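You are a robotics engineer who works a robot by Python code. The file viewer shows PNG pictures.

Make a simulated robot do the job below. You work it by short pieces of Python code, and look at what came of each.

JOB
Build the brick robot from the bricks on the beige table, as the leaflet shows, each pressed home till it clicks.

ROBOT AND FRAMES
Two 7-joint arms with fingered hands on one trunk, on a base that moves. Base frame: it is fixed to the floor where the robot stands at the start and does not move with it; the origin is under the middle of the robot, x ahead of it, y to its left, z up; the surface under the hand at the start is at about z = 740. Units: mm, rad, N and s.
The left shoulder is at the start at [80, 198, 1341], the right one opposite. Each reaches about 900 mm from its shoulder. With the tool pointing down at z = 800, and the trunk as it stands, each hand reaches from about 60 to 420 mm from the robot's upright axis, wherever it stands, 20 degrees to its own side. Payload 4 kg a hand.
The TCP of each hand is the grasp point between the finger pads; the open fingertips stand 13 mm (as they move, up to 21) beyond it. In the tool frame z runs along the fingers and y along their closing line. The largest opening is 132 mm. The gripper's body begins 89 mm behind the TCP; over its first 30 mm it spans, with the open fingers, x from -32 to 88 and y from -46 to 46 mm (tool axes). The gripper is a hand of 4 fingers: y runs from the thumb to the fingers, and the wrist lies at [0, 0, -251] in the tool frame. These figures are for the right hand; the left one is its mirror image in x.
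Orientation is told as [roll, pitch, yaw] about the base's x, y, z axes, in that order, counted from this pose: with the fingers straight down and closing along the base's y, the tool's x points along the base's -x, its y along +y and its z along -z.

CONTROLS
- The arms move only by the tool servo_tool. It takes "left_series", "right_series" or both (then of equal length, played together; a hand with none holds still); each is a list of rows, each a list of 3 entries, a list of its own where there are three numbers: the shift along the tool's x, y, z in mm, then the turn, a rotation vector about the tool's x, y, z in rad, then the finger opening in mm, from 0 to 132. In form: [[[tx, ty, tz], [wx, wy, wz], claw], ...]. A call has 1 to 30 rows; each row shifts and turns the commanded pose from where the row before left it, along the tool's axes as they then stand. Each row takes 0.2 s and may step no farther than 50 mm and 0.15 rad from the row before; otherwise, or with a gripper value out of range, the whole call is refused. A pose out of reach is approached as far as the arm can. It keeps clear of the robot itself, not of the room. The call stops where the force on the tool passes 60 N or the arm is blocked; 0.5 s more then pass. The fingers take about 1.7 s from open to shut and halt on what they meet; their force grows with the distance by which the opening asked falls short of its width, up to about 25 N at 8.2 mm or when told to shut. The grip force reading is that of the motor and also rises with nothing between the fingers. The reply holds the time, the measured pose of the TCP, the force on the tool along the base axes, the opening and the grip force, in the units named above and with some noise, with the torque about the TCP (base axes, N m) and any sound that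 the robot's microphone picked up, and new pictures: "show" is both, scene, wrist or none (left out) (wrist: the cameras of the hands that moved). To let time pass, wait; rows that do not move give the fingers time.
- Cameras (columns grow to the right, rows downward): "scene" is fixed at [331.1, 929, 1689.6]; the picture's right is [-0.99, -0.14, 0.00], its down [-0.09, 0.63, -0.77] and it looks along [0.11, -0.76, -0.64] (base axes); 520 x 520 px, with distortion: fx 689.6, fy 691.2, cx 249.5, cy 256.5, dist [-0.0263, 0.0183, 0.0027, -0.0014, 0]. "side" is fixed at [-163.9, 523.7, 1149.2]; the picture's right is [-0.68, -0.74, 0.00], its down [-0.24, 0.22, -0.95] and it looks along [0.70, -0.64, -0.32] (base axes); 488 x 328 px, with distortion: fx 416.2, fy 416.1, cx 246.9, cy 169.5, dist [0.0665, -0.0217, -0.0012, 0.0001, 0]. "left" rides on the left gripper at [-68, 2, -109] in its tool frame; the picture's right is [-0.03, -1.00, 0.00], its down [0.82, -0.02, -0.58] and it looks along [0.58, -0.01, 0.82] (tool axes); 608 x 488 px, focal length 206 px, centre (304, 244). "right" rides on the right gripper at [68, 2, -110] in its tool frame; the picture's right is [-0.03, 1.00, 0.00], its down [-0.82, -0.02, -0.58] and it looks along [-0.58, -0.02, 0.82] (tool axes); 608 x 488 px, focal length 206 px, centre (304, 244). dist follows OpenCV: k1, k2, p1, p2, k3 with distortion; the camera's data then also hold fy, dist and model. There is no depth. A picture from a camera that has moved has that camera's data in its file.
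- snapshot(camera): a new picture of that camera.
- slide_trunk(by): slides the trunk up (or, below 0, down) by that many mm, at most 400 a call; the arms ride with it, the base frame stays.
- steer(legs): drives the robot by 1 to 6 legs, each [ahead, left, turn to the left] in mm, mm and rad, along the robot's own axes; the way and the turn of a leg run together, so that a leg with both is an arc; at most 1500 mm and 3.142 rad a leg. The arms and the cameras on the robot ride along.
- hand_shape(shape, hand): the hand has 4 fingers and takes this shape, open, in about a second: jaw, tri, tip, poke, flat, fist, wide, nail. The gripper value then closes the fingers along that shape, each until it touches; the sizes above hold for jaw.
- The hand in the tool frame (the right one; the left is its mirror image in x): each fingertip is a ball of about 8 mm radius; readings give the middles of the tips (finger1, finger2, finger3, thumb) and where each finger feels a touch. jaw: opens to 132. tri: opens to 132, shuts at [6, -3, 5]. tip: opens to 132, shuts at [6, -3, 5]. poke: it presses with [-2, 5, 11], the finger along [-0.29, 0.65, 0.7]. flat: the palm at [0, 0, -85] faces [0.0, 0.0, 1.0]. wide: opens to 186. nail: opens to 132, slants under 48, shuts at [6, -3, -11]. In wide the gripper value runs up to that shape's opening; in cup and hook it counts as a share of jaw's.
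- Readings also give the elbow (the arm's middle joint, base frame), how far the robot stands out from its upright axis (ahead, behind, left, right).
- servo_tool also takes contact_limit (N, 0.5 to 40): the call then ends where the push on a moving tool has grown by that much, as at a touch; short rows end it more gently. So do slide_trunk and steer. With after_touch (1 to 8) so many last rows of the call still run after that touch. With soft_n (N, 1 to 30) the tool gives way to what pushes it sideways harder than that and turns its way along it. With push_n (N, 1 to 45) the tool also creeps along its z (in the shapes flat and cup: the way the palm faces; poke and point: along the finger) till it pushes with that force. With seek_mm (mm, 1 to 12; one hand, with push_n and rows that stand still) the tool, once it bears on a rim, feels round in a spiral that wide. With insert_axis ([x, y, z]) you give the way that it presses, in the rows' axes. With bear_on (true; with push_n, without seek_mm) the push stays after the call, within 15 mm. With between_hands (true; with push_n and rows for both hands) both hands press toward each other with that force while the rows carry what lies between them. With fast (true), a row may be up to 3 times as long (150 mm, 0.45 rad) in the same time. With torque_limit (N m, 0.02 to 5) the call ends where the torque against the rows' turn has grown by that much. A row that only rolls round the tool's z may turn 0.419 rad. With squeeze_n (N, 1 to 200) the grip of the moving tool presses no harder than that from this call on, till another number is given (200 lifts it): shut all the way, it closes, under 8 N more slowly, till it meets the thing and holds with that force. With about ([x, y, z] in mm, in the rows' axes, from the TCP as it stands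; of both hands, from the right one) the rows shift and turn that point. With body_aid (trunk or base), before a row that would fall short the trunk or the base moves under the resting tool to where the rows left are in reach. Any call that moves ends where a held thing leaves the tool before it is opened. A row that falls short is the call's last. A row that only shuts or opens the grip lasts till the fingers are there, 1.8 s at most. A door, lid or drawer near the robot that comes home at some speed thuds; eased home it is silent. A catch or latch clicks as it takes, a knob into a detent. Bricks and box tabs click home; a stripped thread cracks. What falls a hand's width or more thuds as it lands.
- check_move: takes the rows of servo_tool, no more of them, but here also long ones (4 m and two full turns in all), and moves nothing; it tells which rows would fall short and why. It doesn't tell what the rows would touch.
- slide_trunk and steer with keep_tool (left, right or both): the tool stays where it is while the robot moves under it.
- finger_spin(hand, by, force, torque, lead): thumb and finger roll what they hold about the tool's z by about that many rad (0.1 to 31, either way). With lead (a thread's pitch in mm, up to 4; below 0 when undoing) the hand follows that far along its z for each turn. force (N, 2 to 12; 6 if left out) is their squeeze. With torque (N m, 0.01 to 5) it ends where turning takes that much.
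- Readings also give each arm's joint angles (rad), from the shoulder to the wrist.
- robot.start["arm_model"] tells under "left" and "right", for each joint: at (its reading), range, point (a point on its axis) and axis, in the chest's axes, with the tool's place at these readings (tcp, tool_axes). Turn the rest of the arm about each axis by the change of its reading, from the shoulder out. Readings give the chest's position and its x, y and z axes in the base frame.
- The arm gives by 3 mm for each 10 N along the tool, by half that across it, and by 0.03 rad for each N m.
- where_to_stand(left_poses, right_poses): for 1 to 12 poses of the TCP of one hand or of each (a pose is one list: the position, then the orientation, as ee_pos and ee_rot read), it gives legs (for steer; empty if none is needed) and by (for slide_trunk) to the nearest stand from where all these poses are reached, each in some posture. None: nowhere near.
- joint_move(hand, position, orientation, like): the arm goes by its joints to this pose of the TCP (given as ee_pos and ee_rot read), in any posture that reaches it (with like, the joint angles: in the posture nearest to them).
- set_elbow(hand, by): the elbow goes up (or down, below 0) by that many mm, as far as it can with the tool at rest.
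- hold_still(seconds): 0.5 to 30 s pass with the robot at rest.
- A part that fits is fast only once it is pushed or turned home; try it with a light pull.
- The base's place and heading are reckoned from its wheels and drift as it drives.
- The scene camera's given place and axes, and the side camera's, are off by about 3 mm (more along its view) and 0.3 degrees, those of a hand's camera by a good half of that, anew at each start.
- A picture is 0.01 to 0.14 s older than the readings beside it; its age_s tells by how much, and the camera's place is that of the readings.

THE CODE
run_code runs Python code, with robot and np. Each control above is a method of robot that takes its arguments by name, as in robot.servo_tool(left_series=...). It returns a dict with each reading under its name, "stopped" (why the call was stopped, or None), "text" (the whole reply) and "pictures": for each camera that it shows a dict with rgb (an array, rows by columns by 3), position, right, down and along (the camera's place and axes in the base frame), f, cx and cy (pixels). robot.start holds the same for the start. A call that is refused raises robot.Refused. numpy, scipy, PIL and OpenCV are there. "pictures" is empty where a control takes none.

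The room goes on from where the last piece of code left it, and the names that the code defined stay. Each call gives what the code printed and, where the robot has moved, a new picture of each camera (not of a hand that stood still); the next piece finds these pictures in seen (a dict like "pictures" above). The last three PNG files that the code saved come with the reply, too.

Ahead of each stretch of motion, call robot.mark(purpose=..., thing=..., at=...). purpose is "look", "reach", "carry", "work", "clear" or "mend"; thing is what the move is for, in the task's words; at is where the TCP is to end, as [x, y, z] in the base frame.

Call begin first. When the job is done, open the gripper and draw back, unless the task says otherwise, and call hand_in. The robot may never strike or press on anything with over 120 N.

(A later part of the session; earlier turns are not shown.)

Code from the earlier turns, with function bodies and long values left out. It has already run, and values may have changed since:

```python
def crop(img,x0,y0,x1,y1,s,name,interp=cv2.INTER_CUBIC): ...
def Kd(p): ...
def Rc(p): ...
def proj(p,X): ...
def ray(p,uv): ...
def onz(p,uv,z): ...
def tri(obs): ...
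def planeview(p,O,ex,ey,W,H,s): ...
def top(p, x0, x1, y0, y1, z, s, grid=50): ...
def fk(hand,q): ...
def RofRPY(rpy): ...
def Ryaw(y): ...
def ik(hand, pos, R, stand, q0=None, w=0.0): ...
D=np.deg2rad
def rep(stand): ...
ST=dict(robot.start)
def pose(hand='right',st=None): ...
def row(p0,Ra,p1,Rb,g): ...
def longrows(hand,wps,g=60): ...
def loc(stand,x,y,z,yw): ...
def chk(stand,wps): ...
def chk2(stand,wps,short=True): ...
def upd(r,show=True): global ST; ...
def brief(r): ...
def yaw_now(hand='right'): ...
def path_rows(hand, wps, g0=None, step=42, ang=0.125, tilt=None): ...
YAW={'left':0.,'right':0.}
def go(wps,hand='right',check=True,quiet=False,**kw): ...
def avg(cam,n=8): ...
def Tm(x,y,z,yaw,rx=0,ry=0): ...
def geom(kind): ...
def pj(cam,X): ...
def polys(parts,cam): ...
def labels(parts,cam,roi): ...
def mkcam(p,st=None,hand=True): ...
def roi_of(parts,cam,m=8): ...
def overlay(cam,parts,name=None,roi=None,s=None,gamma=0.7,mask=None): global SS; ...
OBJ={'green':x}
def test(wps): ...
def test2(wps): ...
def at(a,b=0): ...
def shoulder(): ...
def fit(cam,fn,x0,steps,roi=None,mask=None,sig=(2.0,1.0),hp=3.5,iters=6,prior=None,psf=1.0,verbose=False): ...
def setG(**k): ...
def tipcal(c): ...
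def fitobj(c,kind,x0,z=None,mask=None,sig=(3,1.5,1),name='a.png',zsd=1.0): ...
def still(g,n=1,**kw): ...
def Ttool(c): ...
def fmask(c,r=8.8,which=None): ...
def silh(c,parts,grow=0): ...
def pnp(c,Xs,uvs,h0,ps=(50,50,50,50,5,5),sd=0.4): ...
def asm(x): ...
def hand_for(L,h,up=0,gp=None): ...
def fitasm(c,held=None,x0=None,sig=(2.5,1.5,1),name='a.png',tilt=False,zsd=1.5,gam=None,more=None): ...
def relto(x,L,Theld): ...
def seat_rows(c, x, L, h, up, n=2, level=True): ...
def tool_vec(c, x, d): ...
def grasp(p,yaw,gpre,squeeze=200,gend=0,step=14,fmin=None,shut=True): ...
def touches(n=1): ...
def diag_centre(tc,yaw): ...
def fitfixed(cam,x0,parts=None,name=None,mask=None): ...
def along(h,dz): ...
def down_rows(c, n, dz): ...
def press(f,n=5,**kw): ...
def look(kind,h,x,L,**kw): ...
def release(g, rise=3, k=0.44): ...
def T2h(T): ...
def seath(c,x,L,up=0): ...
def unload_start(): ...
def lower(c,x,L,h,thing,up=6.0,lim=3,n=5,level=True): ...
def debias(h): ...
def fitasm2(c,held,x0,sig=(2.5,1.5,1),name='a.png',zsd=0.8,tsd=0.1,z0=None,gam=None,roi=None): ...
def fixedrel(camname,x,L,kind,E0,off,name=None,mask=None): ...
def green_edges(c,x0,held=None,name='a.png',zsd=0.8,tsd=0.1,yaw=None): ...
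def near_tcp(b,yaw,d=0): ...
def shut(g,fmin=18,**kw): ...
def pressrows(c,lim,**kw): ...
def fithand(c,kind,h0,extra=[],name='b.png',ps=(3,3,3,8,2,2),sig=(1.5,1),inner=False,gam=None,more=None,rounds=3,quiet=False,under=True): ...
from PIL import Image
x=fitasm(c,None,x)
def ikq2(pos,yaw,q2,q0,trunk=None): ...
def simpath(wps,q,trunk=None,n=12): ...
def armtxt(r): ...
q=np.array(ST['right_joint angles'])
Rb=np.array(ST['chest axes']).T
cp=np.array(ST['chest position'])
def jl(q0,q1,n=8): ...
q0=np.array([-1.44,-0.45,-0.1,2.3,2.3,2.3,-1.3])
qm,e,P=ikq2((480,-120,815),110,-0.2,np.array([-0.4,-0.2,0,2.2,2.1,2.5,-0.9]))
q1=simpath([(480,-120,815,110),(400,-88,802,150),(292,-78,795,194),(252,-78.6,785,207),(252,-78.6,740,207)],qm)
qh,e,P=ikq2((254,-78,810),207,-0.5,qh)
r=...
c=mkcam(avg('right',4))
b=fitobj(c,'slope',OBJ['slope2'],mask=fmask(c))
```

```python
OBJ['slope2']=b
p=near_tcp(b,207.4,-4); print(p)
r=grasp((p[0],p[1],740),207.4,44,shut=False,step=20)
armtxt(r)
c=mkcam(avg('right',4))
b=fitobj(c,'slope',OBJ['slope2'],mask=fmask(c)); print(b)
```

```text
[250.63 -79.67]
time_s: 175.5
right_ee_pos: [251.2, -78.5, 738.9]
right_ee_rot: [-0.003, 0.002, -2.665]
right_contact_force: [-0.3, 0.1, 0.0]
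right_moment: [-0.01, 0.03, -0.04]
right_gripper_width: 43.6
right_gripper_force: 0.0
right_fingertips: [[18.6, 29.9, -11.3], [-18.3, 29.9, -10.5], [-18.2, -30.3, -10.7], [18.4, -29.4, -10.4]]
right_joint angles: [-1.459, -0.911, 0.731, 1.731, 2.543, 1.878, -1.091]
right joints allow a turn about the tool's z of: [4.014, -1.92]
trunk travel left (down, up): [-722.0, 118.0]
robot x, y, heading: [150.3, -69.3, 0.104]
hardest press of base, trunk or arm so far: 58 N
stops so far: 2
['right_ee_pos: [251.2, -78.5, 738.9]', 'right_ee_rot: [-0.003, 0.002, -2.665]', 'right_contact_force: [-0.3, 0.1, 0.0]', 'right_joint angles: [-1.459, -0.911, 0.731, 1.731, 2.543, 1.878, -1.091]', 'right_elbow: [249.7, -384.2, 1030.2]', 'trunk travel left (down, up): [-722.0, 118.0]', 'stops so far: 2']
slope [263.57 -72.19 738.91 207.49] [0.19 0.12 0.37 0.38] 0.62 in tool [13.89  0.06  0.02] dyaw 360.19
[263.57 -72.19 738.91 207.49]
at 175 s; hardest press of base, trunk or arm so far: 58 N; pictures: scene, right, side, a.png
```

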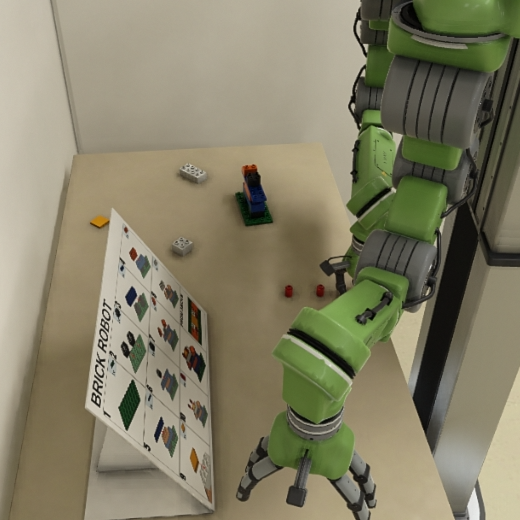

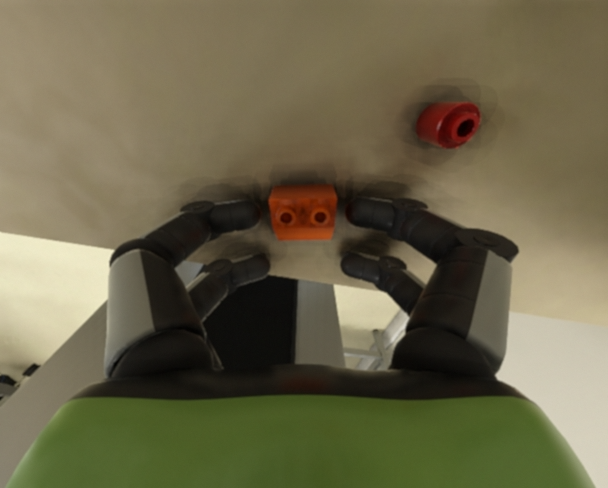

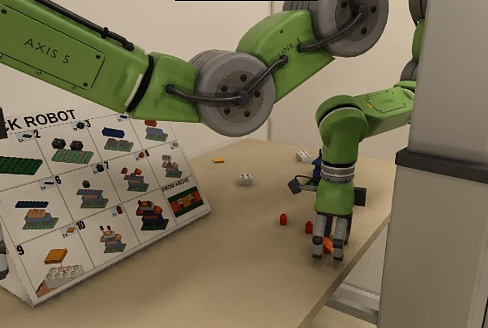

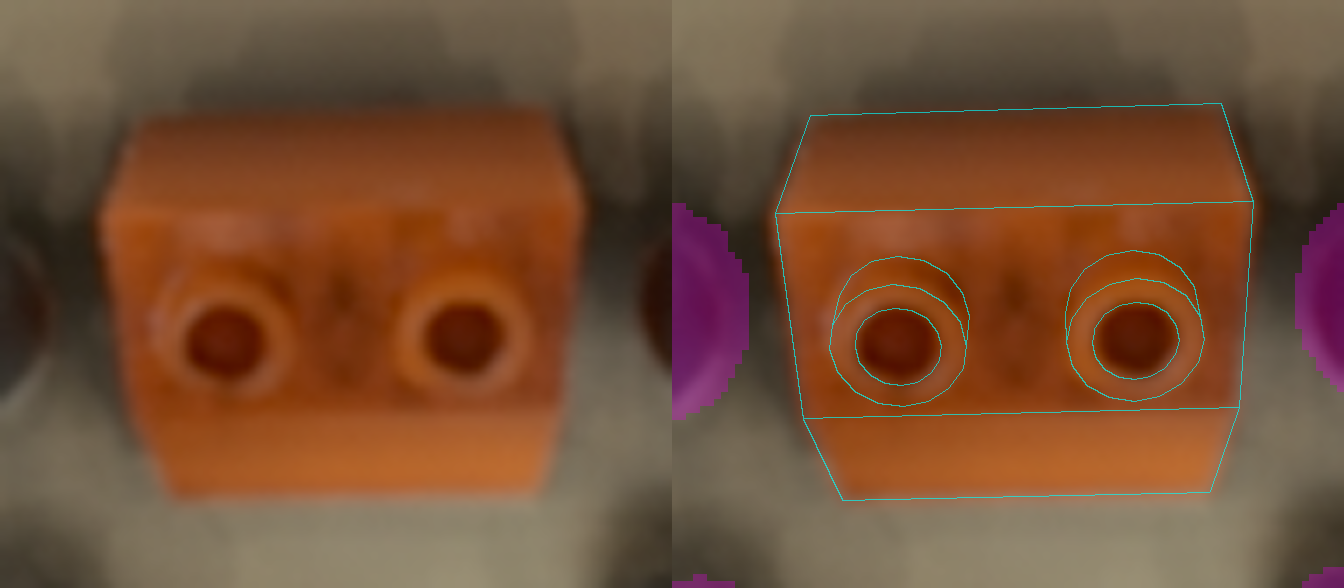

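```python
print({k:np.round(v,1) for k,v in OBJ.items()})
c_red2=c
r=shut(0)
if r['right_gripper_force']>18:
    robot.mark(purpose='carry',thing='second orange slope',at=[484,-322,812])
    r=upd(robot.slide_trunk(by=65),False); armtxt(r)
    c=mkcam(avg('right',4)); h=fithand(c,'slope',np.array([-14,1,0,0,0,0.]),gam=1.0,ps=(3,3,3,8,5,5))
```

```text
{'green': array([ 497.2, -394.5,  739.5,  -64. ]), 'blackA': array([ 438.4, -200.6,  741. ,   15.1]), 'orange': array([ 609.1, -376.7,  741. ,  -32.8]), 'white': array([ 672.2, -491.6,  738.5,  -32.4]), 'blue6': array([ 780.6, -492.9,  741. ,  -71.1]), 'tile': array([ 843.5, -272.9,  738.6,  -26.5]), 'red2': array([ 331.3, -103.4,  738.8,    0. ]), 'red1': array([393.7, -92.4, 739.1,  -0. ]), 'blackB': array([433.8,  67.2, 738.7,  42. ]), 'w22': array([ 626. , -205.2,  738.8,  -29.1]), 'slope1': array([461.1, -19.1, 742.2, -37.6]), 'round': array([418.8, 212.5, 739.7,  31.6]), 'slope2': array([263.1, -73.2, 739.1, 207.4])}
time_s: 178.0
right_ee_pos: [251.2, -78.6, 739.1]
right_ee_rot: [-0.003, 0.002, -2.665]
right_contact_force: [-0.4, -0.2, -0.3]
right_mean force: [-0.09, 0.1, 0.09]
right_moment: [-0.05, -0.01, 0.01]
right_gripper_width: 11.7
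right_gripper_force: 24.5
right_fingertips: [[18.4, 21.9, -11.5], [-18.2, 4.4, -12.3], [-18.2, -5.1, -12.1], [18.8, -20.8, -10.7]]
right_touch: [[17.6, 17.4, -9.6], -, -, [17.8, -15.4, -10.7]]
right_joint angles: [-1.457, -0.911, 0.731, 1.731, 2.545, 1.878, -1.091]
trunk travel left (down, up): [-717.0, 123.0]
robot x, y, heading: [150.3, -69.3, 0.104]
hardest press of base, trunk or arm so far: 58 N
stops so far: 2
['right_ee_pos: [252.7, -78.7, 804.7]', 'right_ee_rot: [-0.003, 0.002, -2.665]', 'right_contact_force: [-0.1, 0.7, 0.1]', 'right_joint angles: [-1.454, -0.918, 0.742, 1.726, 2.545, 1.876, -1.093]', 'right_elbow: [249.1, -387.5, 1096.1]', 'trunk travel left (down, up): [-782.0, 58.0]', 'stops so far: 2']
in hand slope [-13.09   1.13  -1.35   0.4    0.6   -0.11] [0.07 0.09 0.38 0.39 0.56 0.32] 0.65
at 179 s; hardest press of base, trunk or arm so far: 58 N; pictures: scene, right, left, side, b.png
```

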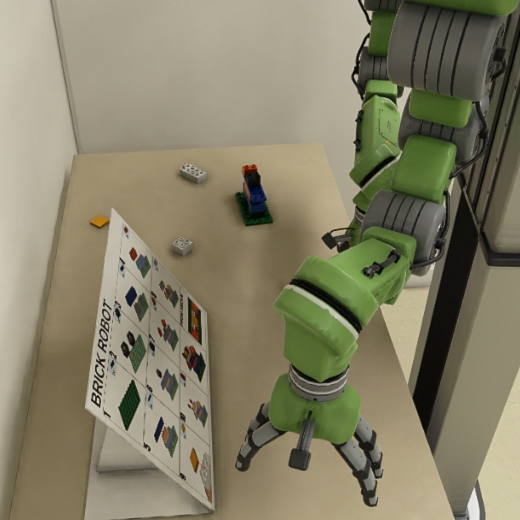

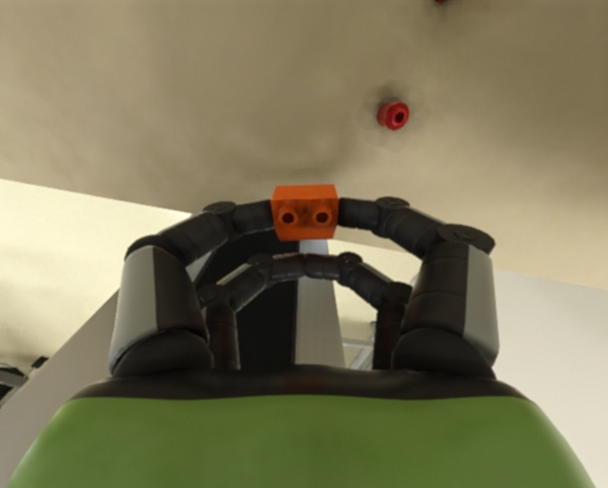

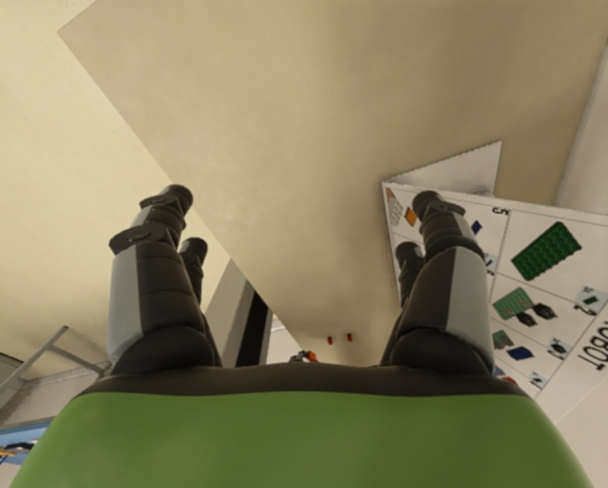

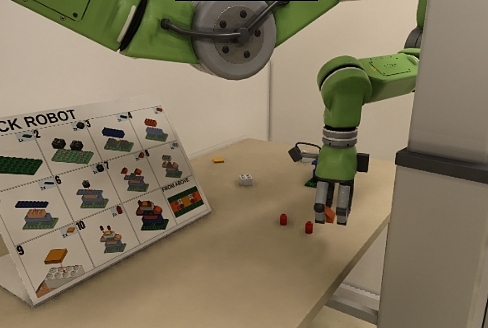

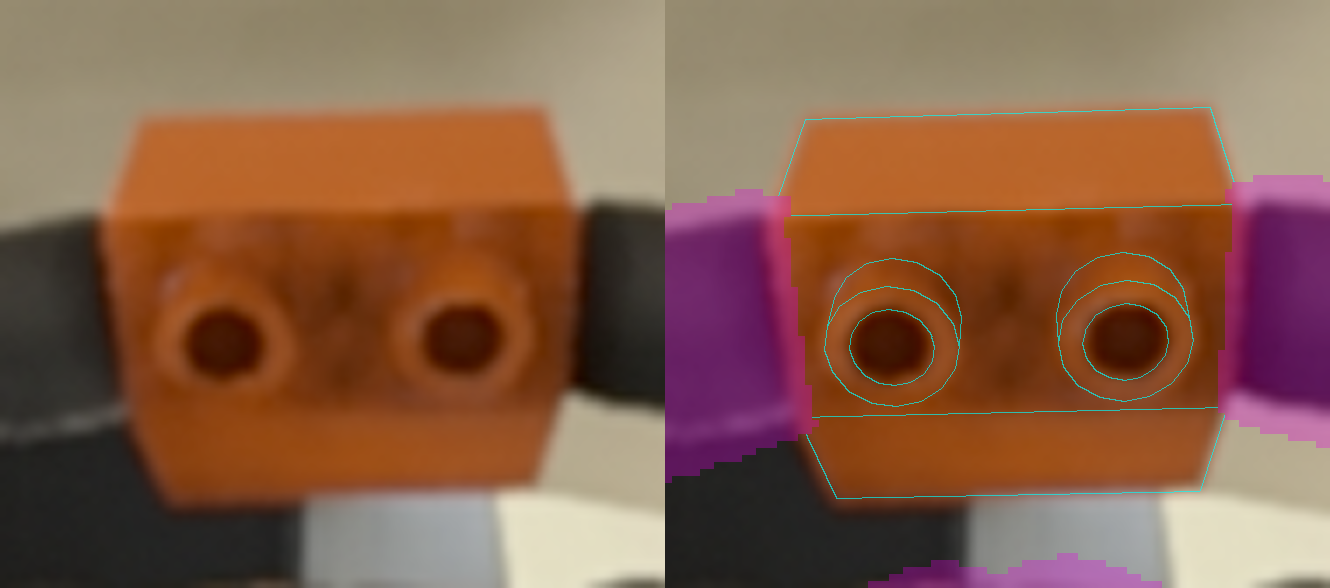

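```python
L=Tm(-48,0,70.4,180)
p,yw,tl=hand_for(L,h,up=24); yw%=360; print(p,yw,tl)
hd=ST['robot x, y, heading'][2]; BK=70; off=BK*np.array([np.cos(hd),np.sin(hd),0])
pe=p+off; print(pe)
q=np.array(ST['right_joint angles'])
W=[(330,-72,810,192,0),(440,-88,816,165,0),(545,-160,826,133,0),(565,-255,834,116,0),(pe[0],pe[1],pe[2],yw,0)]
q1=simpath([(*ST['right_ee_pos'],207.4)]+W,q)
simpath([(pe[0],pe[1],pe[2],yw),(pe[0],pe[1],pe[2]-30,yw),(pe[0],pe[1],pe[2]+40,yw)],q1)
print(test(W))
```

```text
[ 484.46 -321.14  835.44] 109.46190417069838 [-0.01  0.  ]
[ 554.08 -313.88  835.44]
[330. -72. 810. 192.] [-1.05 -0.86  0.79  1.66  2.52  1.93 -1.26] j3 [  15. -307. -109.] el [  27. -286. -279.]
[440. -88. 816. 165.] [-0.62 -0.7   0.82  1.52  2.47  2.01 -1.26] j3 [ -10. -259. -128.] el [  37. -226. -291.]
[ 545. -160.  826.  133.] [-0.21 -0.5   0.82  1.37  2.44  2.08 -1.14] j3 [  -1. -213. -147.] el [  84. -195. -295.]
[ 565. -255.  834.  116.] [ 0.09 -0.5   0.84  1.36  2.42  2.11 -1.17] j3 [  -2. -189. -147.] el [  88. -197. -293.]
[ 554.08 -313.88  835.44  109.46] [ 0.28 -0.53  0.86  1.38  2.42  2.12 -1.25] j3 [  -3. -173. -145.] el [  83. -198. -292.]
[ 554.08 -313.88  805.44  109.46] [ 0.28 -0.48  0.78  1.34  2.48  2.   -1.19] j3 [   3. -174. -148.] el [  83. -198. -298.]
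[ 554.08 -313.88  875.44  109.46] [ 0.28 -0.58  0.98  1.4   2.32  2.27 -1.34] j3 [ -10. -170. -140.] el [  85. -198. -281.]
every row is in reach
at 179 s; hardest press of base, trunk or arm so far: 58 N; pictures: scene, side
```

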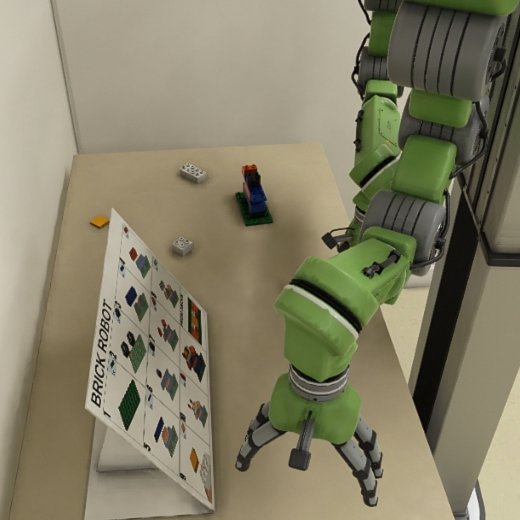

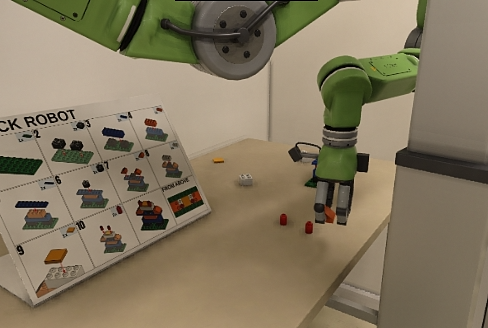

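```python
sc=avg('scene',2); sd=avg('side',2); lf=avg('left',2)
Image.fromarray(np.clip(sc['rgb'],0,255).astype('uint8')[:, 360:]).resize((160*3,520*3),Image.BICUBIC).save('/tmp/a.png')
Image.fromarray(np.clip(sd['rgb'],0,255).astype('uint8')[:, 340:]).resize((148*3,328*3),Image.BICUBIC).save('/tmp/b.png')
```

```text
at 179 s; hardest press of base, trunk or arm so far: 58 N; pictures: a.png, b.png
```

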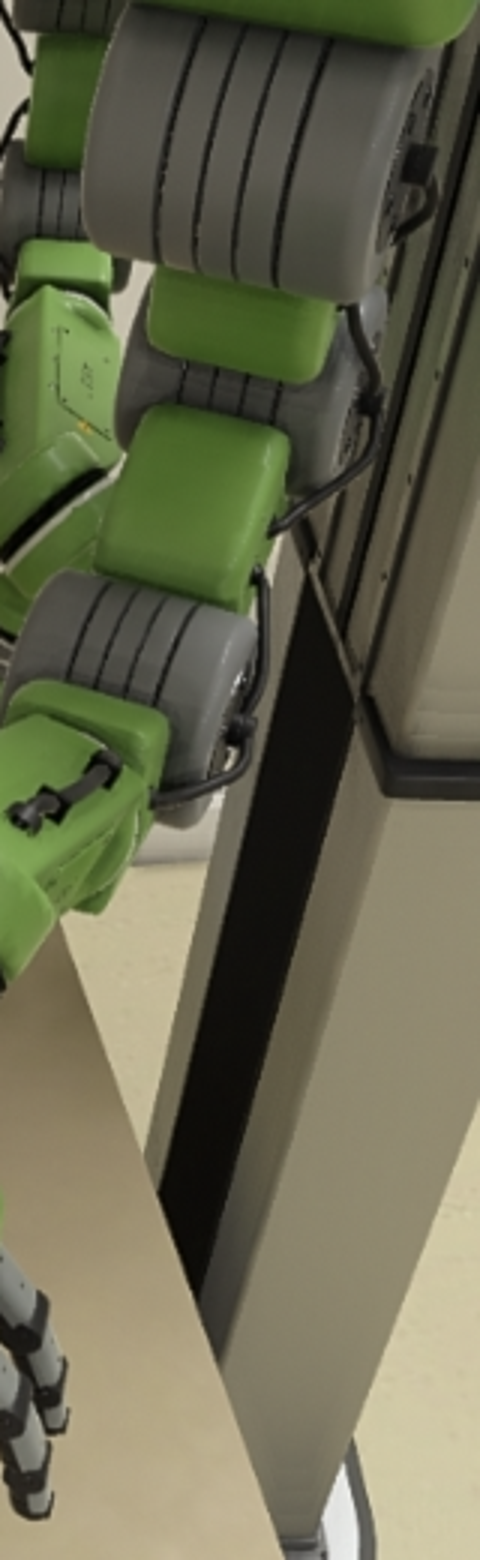

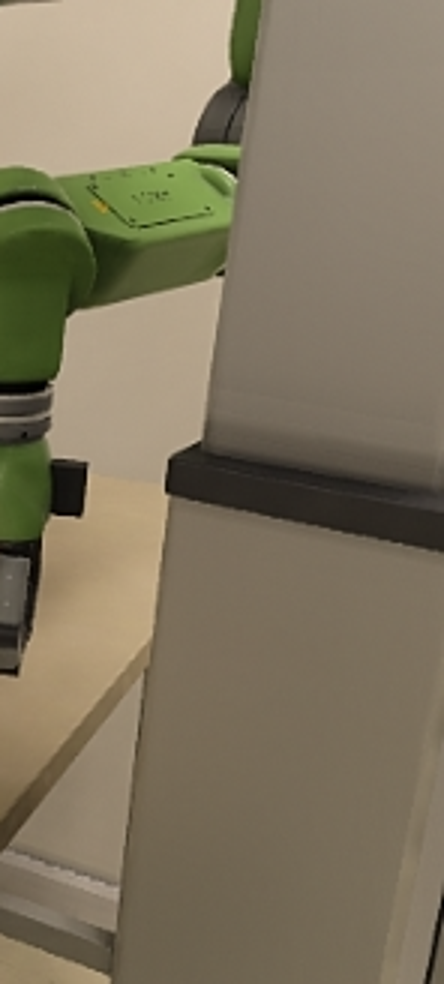

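```python
a1=ray(sc,[360+386/3,795/3])[0]; a2=ray(sd,[340+166/3,492/3])[0]
A=np.c_[a1,-a2]; t=np.linalg.lstsq(A,np.array(sd['position'])-np.array(sc['position']),rcond=None)[0]
X=(np.array(sc['position'])+t[0]*a1+np.array(sd['position'])+t[1]*a2)/2
Xc=np.array(ST['chest axes'])@(X-np.array(ST['chest position'])); print(X,Xc)
if abs(Xc[1])<170:
    robot.mark(purpose='carry',thing='second orange slope',at=[float(v) for v in p])
    r=go(W,quiet=True); armtxt(r)
    if not r['stopped'] and 'leant' not in r['text']:
        r=upd(robot.steer(legs=[[-BK,0,0]]),False); armtxt(r); print(r['robot x, y, heading'])
        YAW['right']=yw
        c,h1,x1,E=look('slope',h,x,L,gam=1.0,ps=(3,3,3,8,5,5))
```

```text
[ 74.74  58.7  987.97] [ -62.25  134.78 -383.65]
['right_ee_pos: [554.0, -315.4, 835.0]', 'right_ee_rot: [0.001, -0.002, 1.914]', 'right_contact_force: [-0.2, 0.8, 0.2]', 'right_joint angles: [0.29, -0.527, 0.845, 1.398, 2.412, 2.128, -1.265]', 'right_elbow: [252.3, -258.6, 1079.2]', 'trunk travel left (down, up): [-782.0, 58.0]', 'stops so far: 2']
['right_ee_pos: [479.8, -321.7, 836.9]', 'right_ee_rot: [0.0, 0.0, 1.915]', 'right_contact_force: [-0.5, 0.0, -0.3]', 'right_joint angles: [0.288, -0.529, 0.845, 1.4, 2.409, 2.126, -1.265]', 'right_elbow: [178.0, -266.5, 1078.0]', 'trunk travel left (down, up): [-781.0, 59.0]', 'stops so far: 2']
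[81.3, -71.7, 0.099]
in hand slope [-13.91   0.95  -0.16   0.21   0.15  -0.23] [0.08 0.11 0.51 0.47 0.66 0.36] 0.66
asm [ 503.38 -378.92  741.52  -70.15   -0.17   -0.25] [0.07 0.07 0.16 0.08 0.07 0.05] 0.78
held rel. to its seat: xyz [-0.49  4.02 25.01] rpy deg [-0.02 -0.48  0.08]
at 185 s; hardest press of base, trunk or arm so far: 58 N; pictures: scene, right, left, side, b.png, a.png
```

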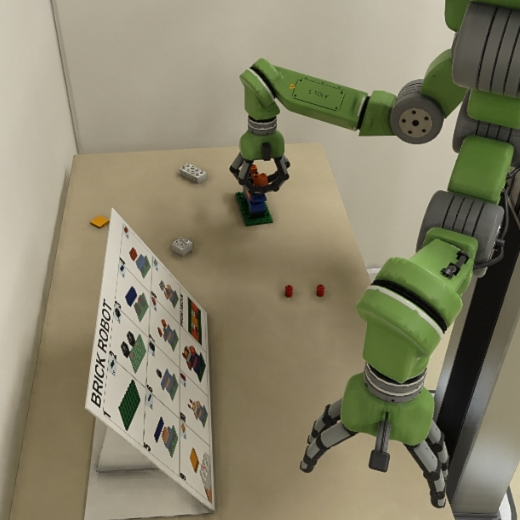

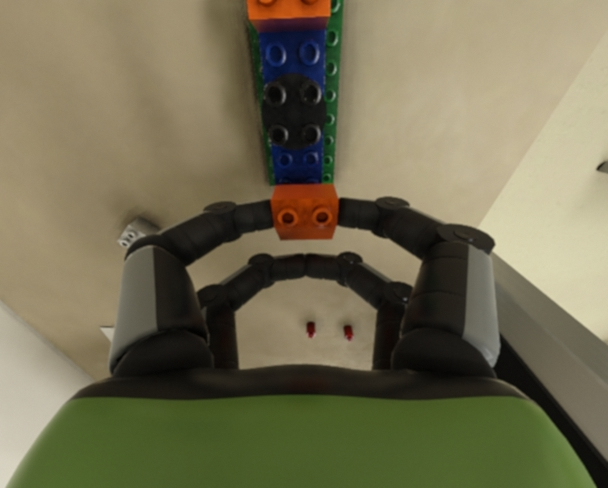

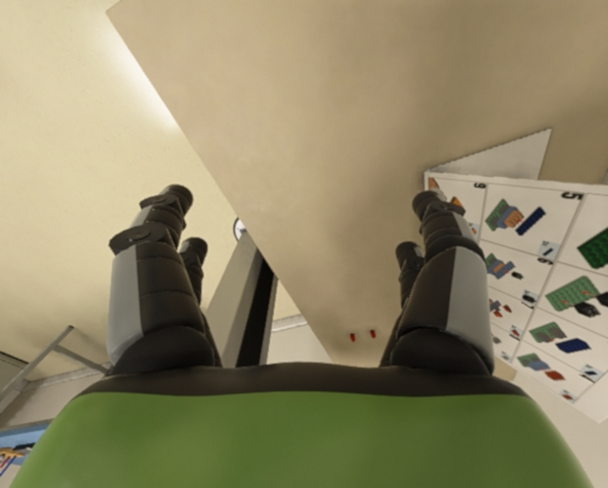

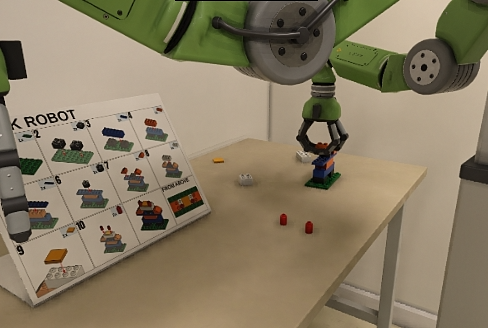

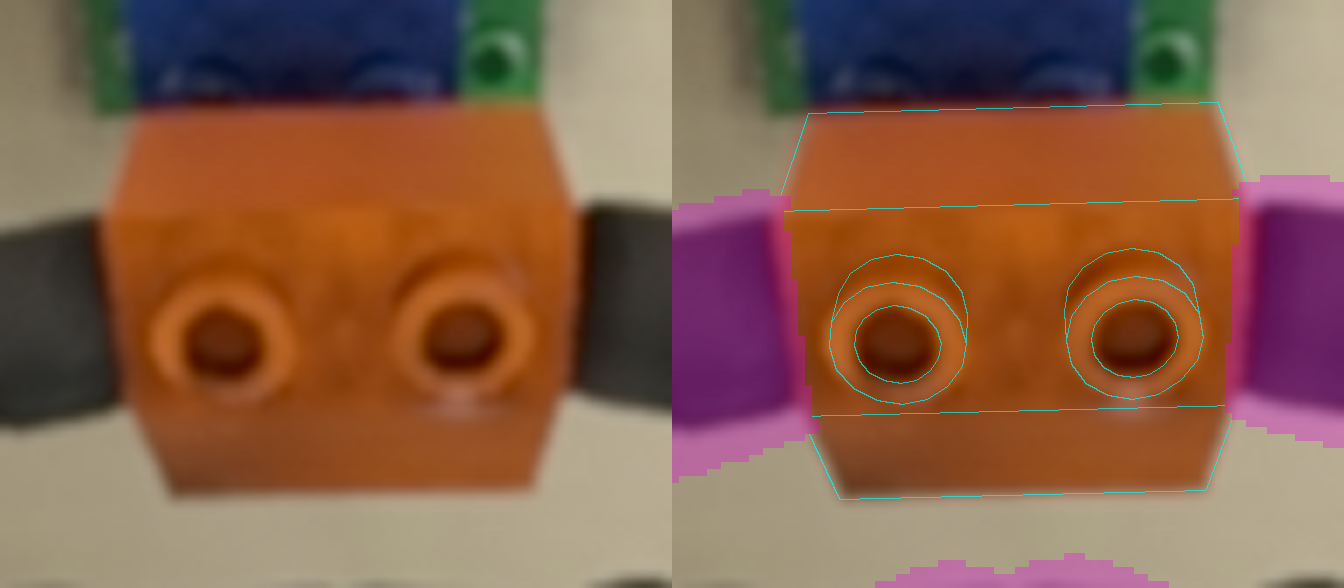

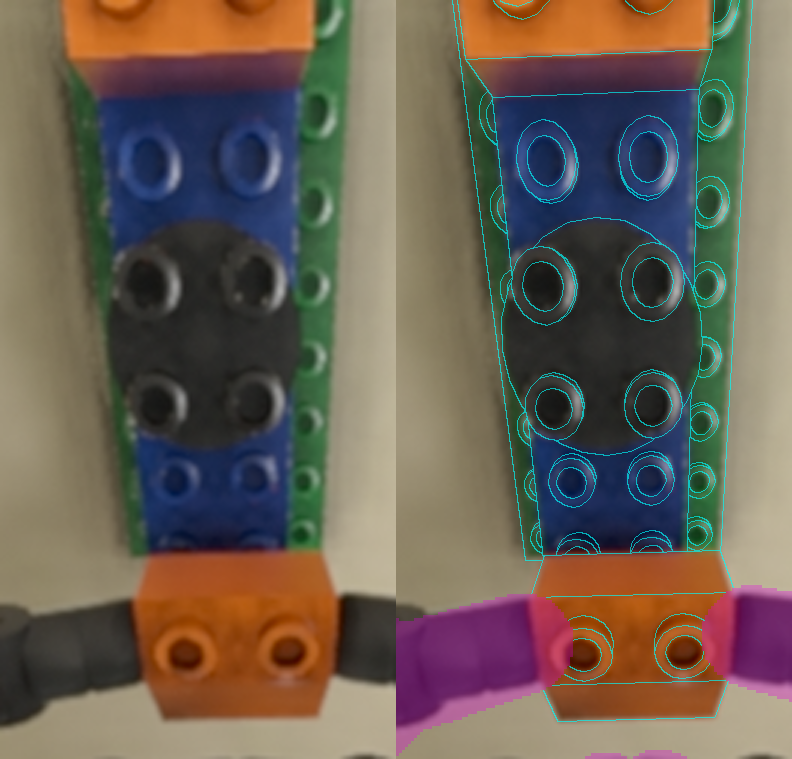

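```python
h,x=h1,x1
r=lower(c,x,L,h,'second orange slope, press onto the blue plate')
c,h1,x1,E=look('slope',h,x,L,gam=1.0,ps=(3,3,3,8,5,5))
```

```text
correction [-0.42 -3.98 19.03] [0.   0.   0.08]
time_s: 186.7
right_ee_pos: [486.2, -319.8, 814.5]
right_ee_rot: [0.003, 0.001, 1.916]
right_contact_force: [-1.3, -0.4, 1.7]
right_moment: [-0.08, 0.03, -0.04]
right_gripper_width: 10.9
right_gripper_force: 25.2
right_fingertips: [[18.4, 21.9, -11.5], [-17.9, 5.3, -10.5], [-18.3, -5.6, -10.6], [17.9, -18.8, -11.1]]
right_touch: [[16.3, 17.1, -7.6], -, -, [16.5, -14.2, -8.7]]
right_joint angles: [0.276, -0.489, 0.784, 1.368, 2.452, 2.047, -1.21]
right joints allow a turn about the tool's z of: [4.189, -1.745]
trunk travel left (down, up): [-781.0, 59.0]
robot x, y, heading: [81.7, -71.7, 0.099]
hardest press of base, trunk or arm so far: 58 N
stops so far: 2
stopped in row 6 (right hand): the force on the tool changed by as much as was asked; the commanded pose now lies on the row's line, as far along as the tool got
in hand slope [-13.39   1.36  -0.03   1.46  -0.35  -1.16] [0.06 0.09 0.49 0.38 0.56 0.37] 0.65
asm [ 503.16 -379.21  740.3   -69.89   -0.05   -0.  ] [0.11 0.11 0.2  0.11 0.1  0.09] 0.88
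held rel. to its seat: xyz [ 0.24 -3.    3.79] rpy deg [-0.23 -1.11  1.13]
at 187 s; hardest press of base, trunk or arm so far: 58 N; pictures: scene, right, left, side, b.png, a.png
```

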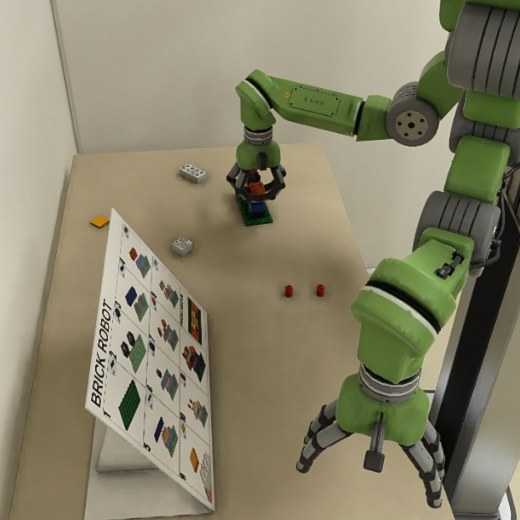

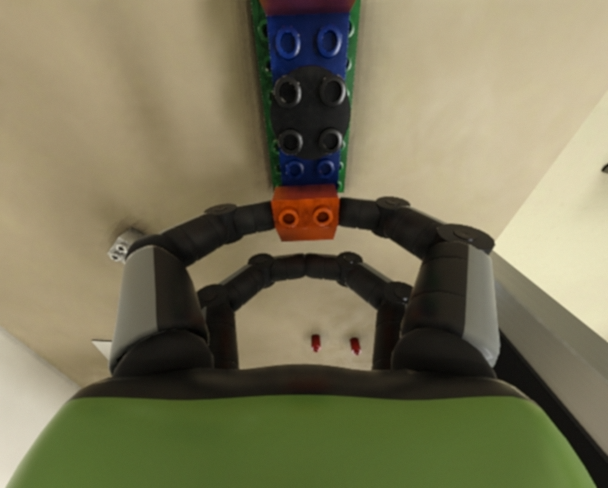

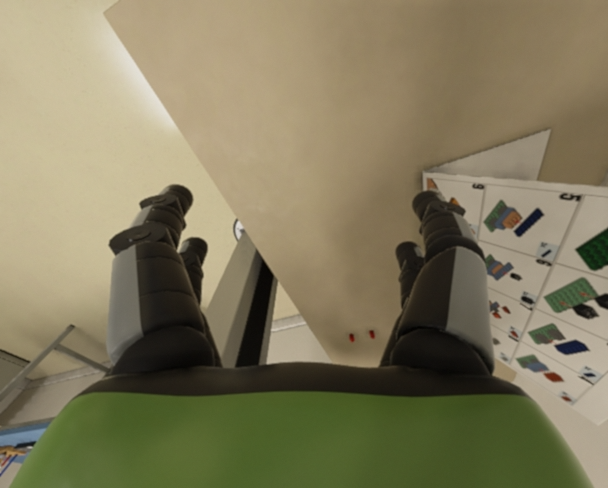

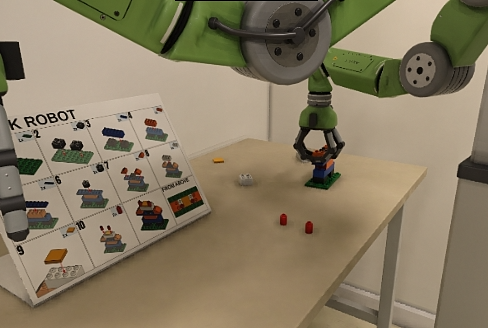

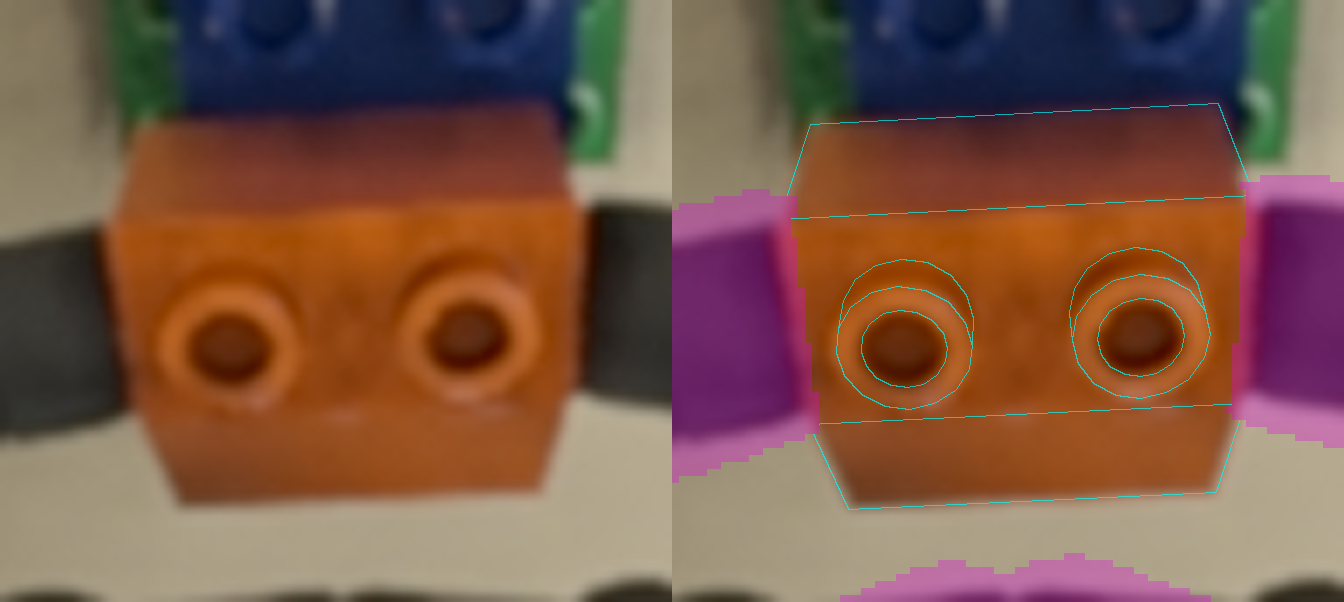

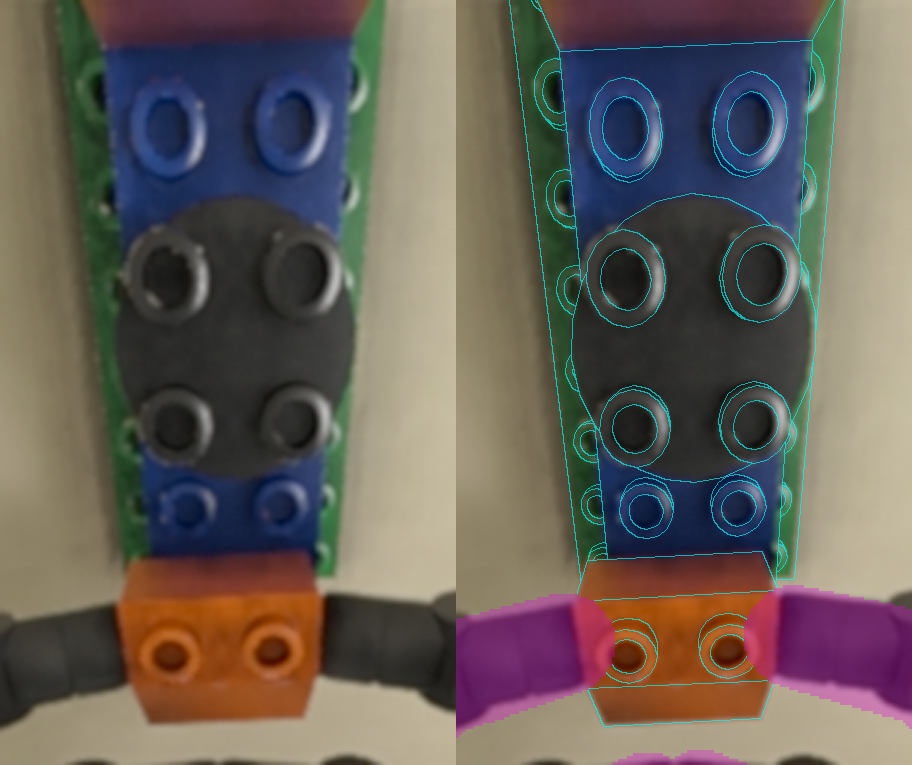

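```python
h,x=h1,x1
r=lower(c,x,L,h,'second orange slope, press onto the blue plate',up=6.5)
c,h1,x1,E=look('slope',h,x,L,gam=1.0,ps=(3,3,3,8,5,5))
```

```text
correction [ 0.29  2.74 -2.7 ] [-0.   -0.    1.12]
time_s: 188.7
right_ee_pos: [483.5, -321.5, 813.9]
right_ee_rot: [0.006, 0.004, 1.898]
right_contact_force: [0.0, 0.7, 0.7]
right_moment: [0.01, -0.02, 0.05]
right_gripper_width: 10.9
right_gripper_force: 24.8
right_fingertips: [[18.4, 21.9, -11.5], [-17.9, 5.3, -10.5], [-18.3, -5.6, -10.6], [17.9, -18.8, -11.1]]
right_touch: [[16.5, 17.2, -8.3], -, -, [16.0, -13.7, -8.8]]
right_joint angles: [0.284, -0.494, 0.782, 1.374, 2.45, 2.044, -1.199]
right joints allow a turn about the tool's z of: [4.189, -1.92]
trunk travel left (down, up): [-781.0, 59.0]
robot x, y, heading: [81.7, -71.6, 0.099]
hardest press of base, trunk or arm so far: 58 N
stops so far: 2
stopped in row 7 (right hand): the force on the tool changed by as much as was asked; the commanded pose now lies on the row's line, as far along as the tool got
in hand slope [-13.11   1.31  -0.41   1.64  -0.41  -1.92] [0.08 0.1  0.55 0.43 0.6  0.4 ] 0.68
asm [ 502.78 -380.03  740.87  -69.72   -0.26   -0.01] [0.07 0.08 0.19 0.09 0.07 0.08] 0.87
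held rel. to its seat: xyz [ 0.51 -0.2   2.29] rpy deg [-0.33 -1.7   0.11]
at 189 s; hardest press of base, trunk or arm so far: 58 N; pictures: scene, side, b.png, a.png
```

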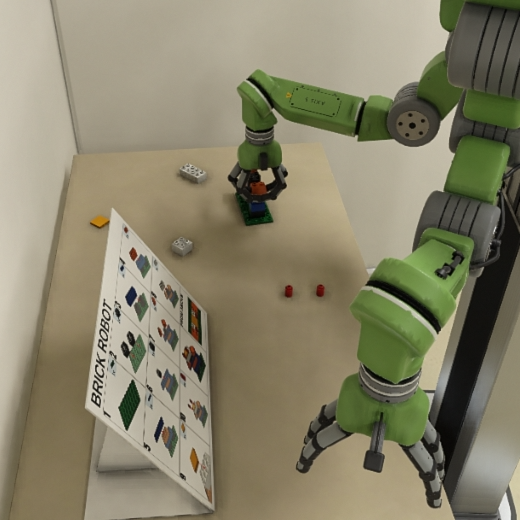

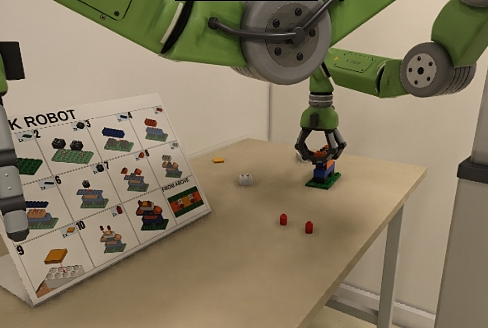

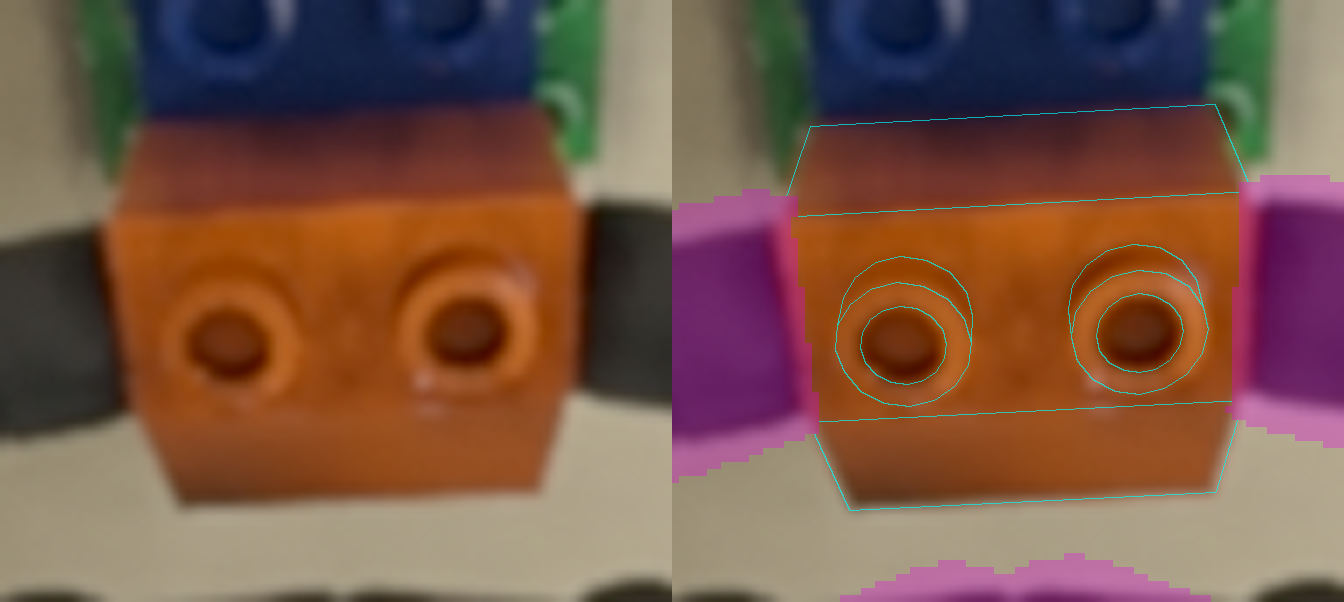

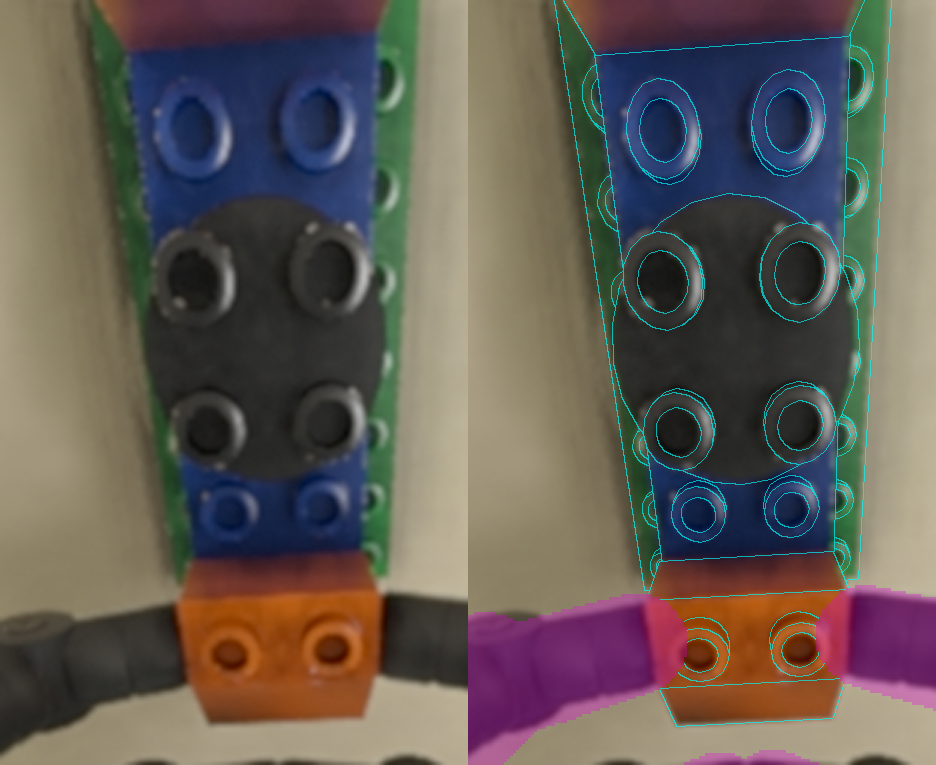

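```python
h,x=h1,x1
r=pressrows(c,20)
c,h1,x1,E=look('slope',h,x,L,gam=1.0,ps=(3,3,3,8,5,5))
```

```text
time_s: 190.8
right_ee_pos: [485.5, -320.3, 807.9]
right_ee_rot: [-0.007, 0.013, 1.901]
right_contact_force: [-0.6, 0.1, 5.3]
right_moment: [-0.07, 0.01, 0.03]
right_gripper_width: 11.1
right_gripper_force: 25.3
right_fingertips: [[17.9, 22.5, -10.4], [-17.9, 5.3, -10.5], [-18.3, -5.6, -10.6], [18.3, -18.1, -11.8]]
right_touch: [[19.3, 17.6, -8.4], -, -, [19.9, -13.4, -8.4]]
right_joint angles: [0.278, -0.49, 0.763, 1.379, 2.468, 2.009, -1.178]
right joints allow a turn about the tool's z of: [4.189, -1.92]
trunk travel left (down, up): [-781.0, 59.0]
robot x, y, heading: [81.8, -71.7, 0.099]
heard: click
hardest press of base, trunk or arm so far: 58 N
stops so far: 2
stopped in row 8 (right hand): the force on the tool changed by as much as was asked; the commanded pose now lies on the row's line, as far along as the tool got
in hand slope [-13.55   2.16   0.8   -0.43   0.3   -1.2 ] [0.07 0.09 0.47 0.38 0.53 0.35] 0.65
asm [ 503.48 -380.16  740.06  -70.99   -0.07   -0.08] [0.07 0.07 0.15 0.08 0.07 0.07] 0.85
held rel. to its seat: xyz [ 0.82 -0.24 -1.53] rpy deg [-0.17 -0.54 -0.51]
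at 191 s; hardest press of base, trunk or arm so far: 58 N; pictures: scene, right, side, b.png, a.png
```

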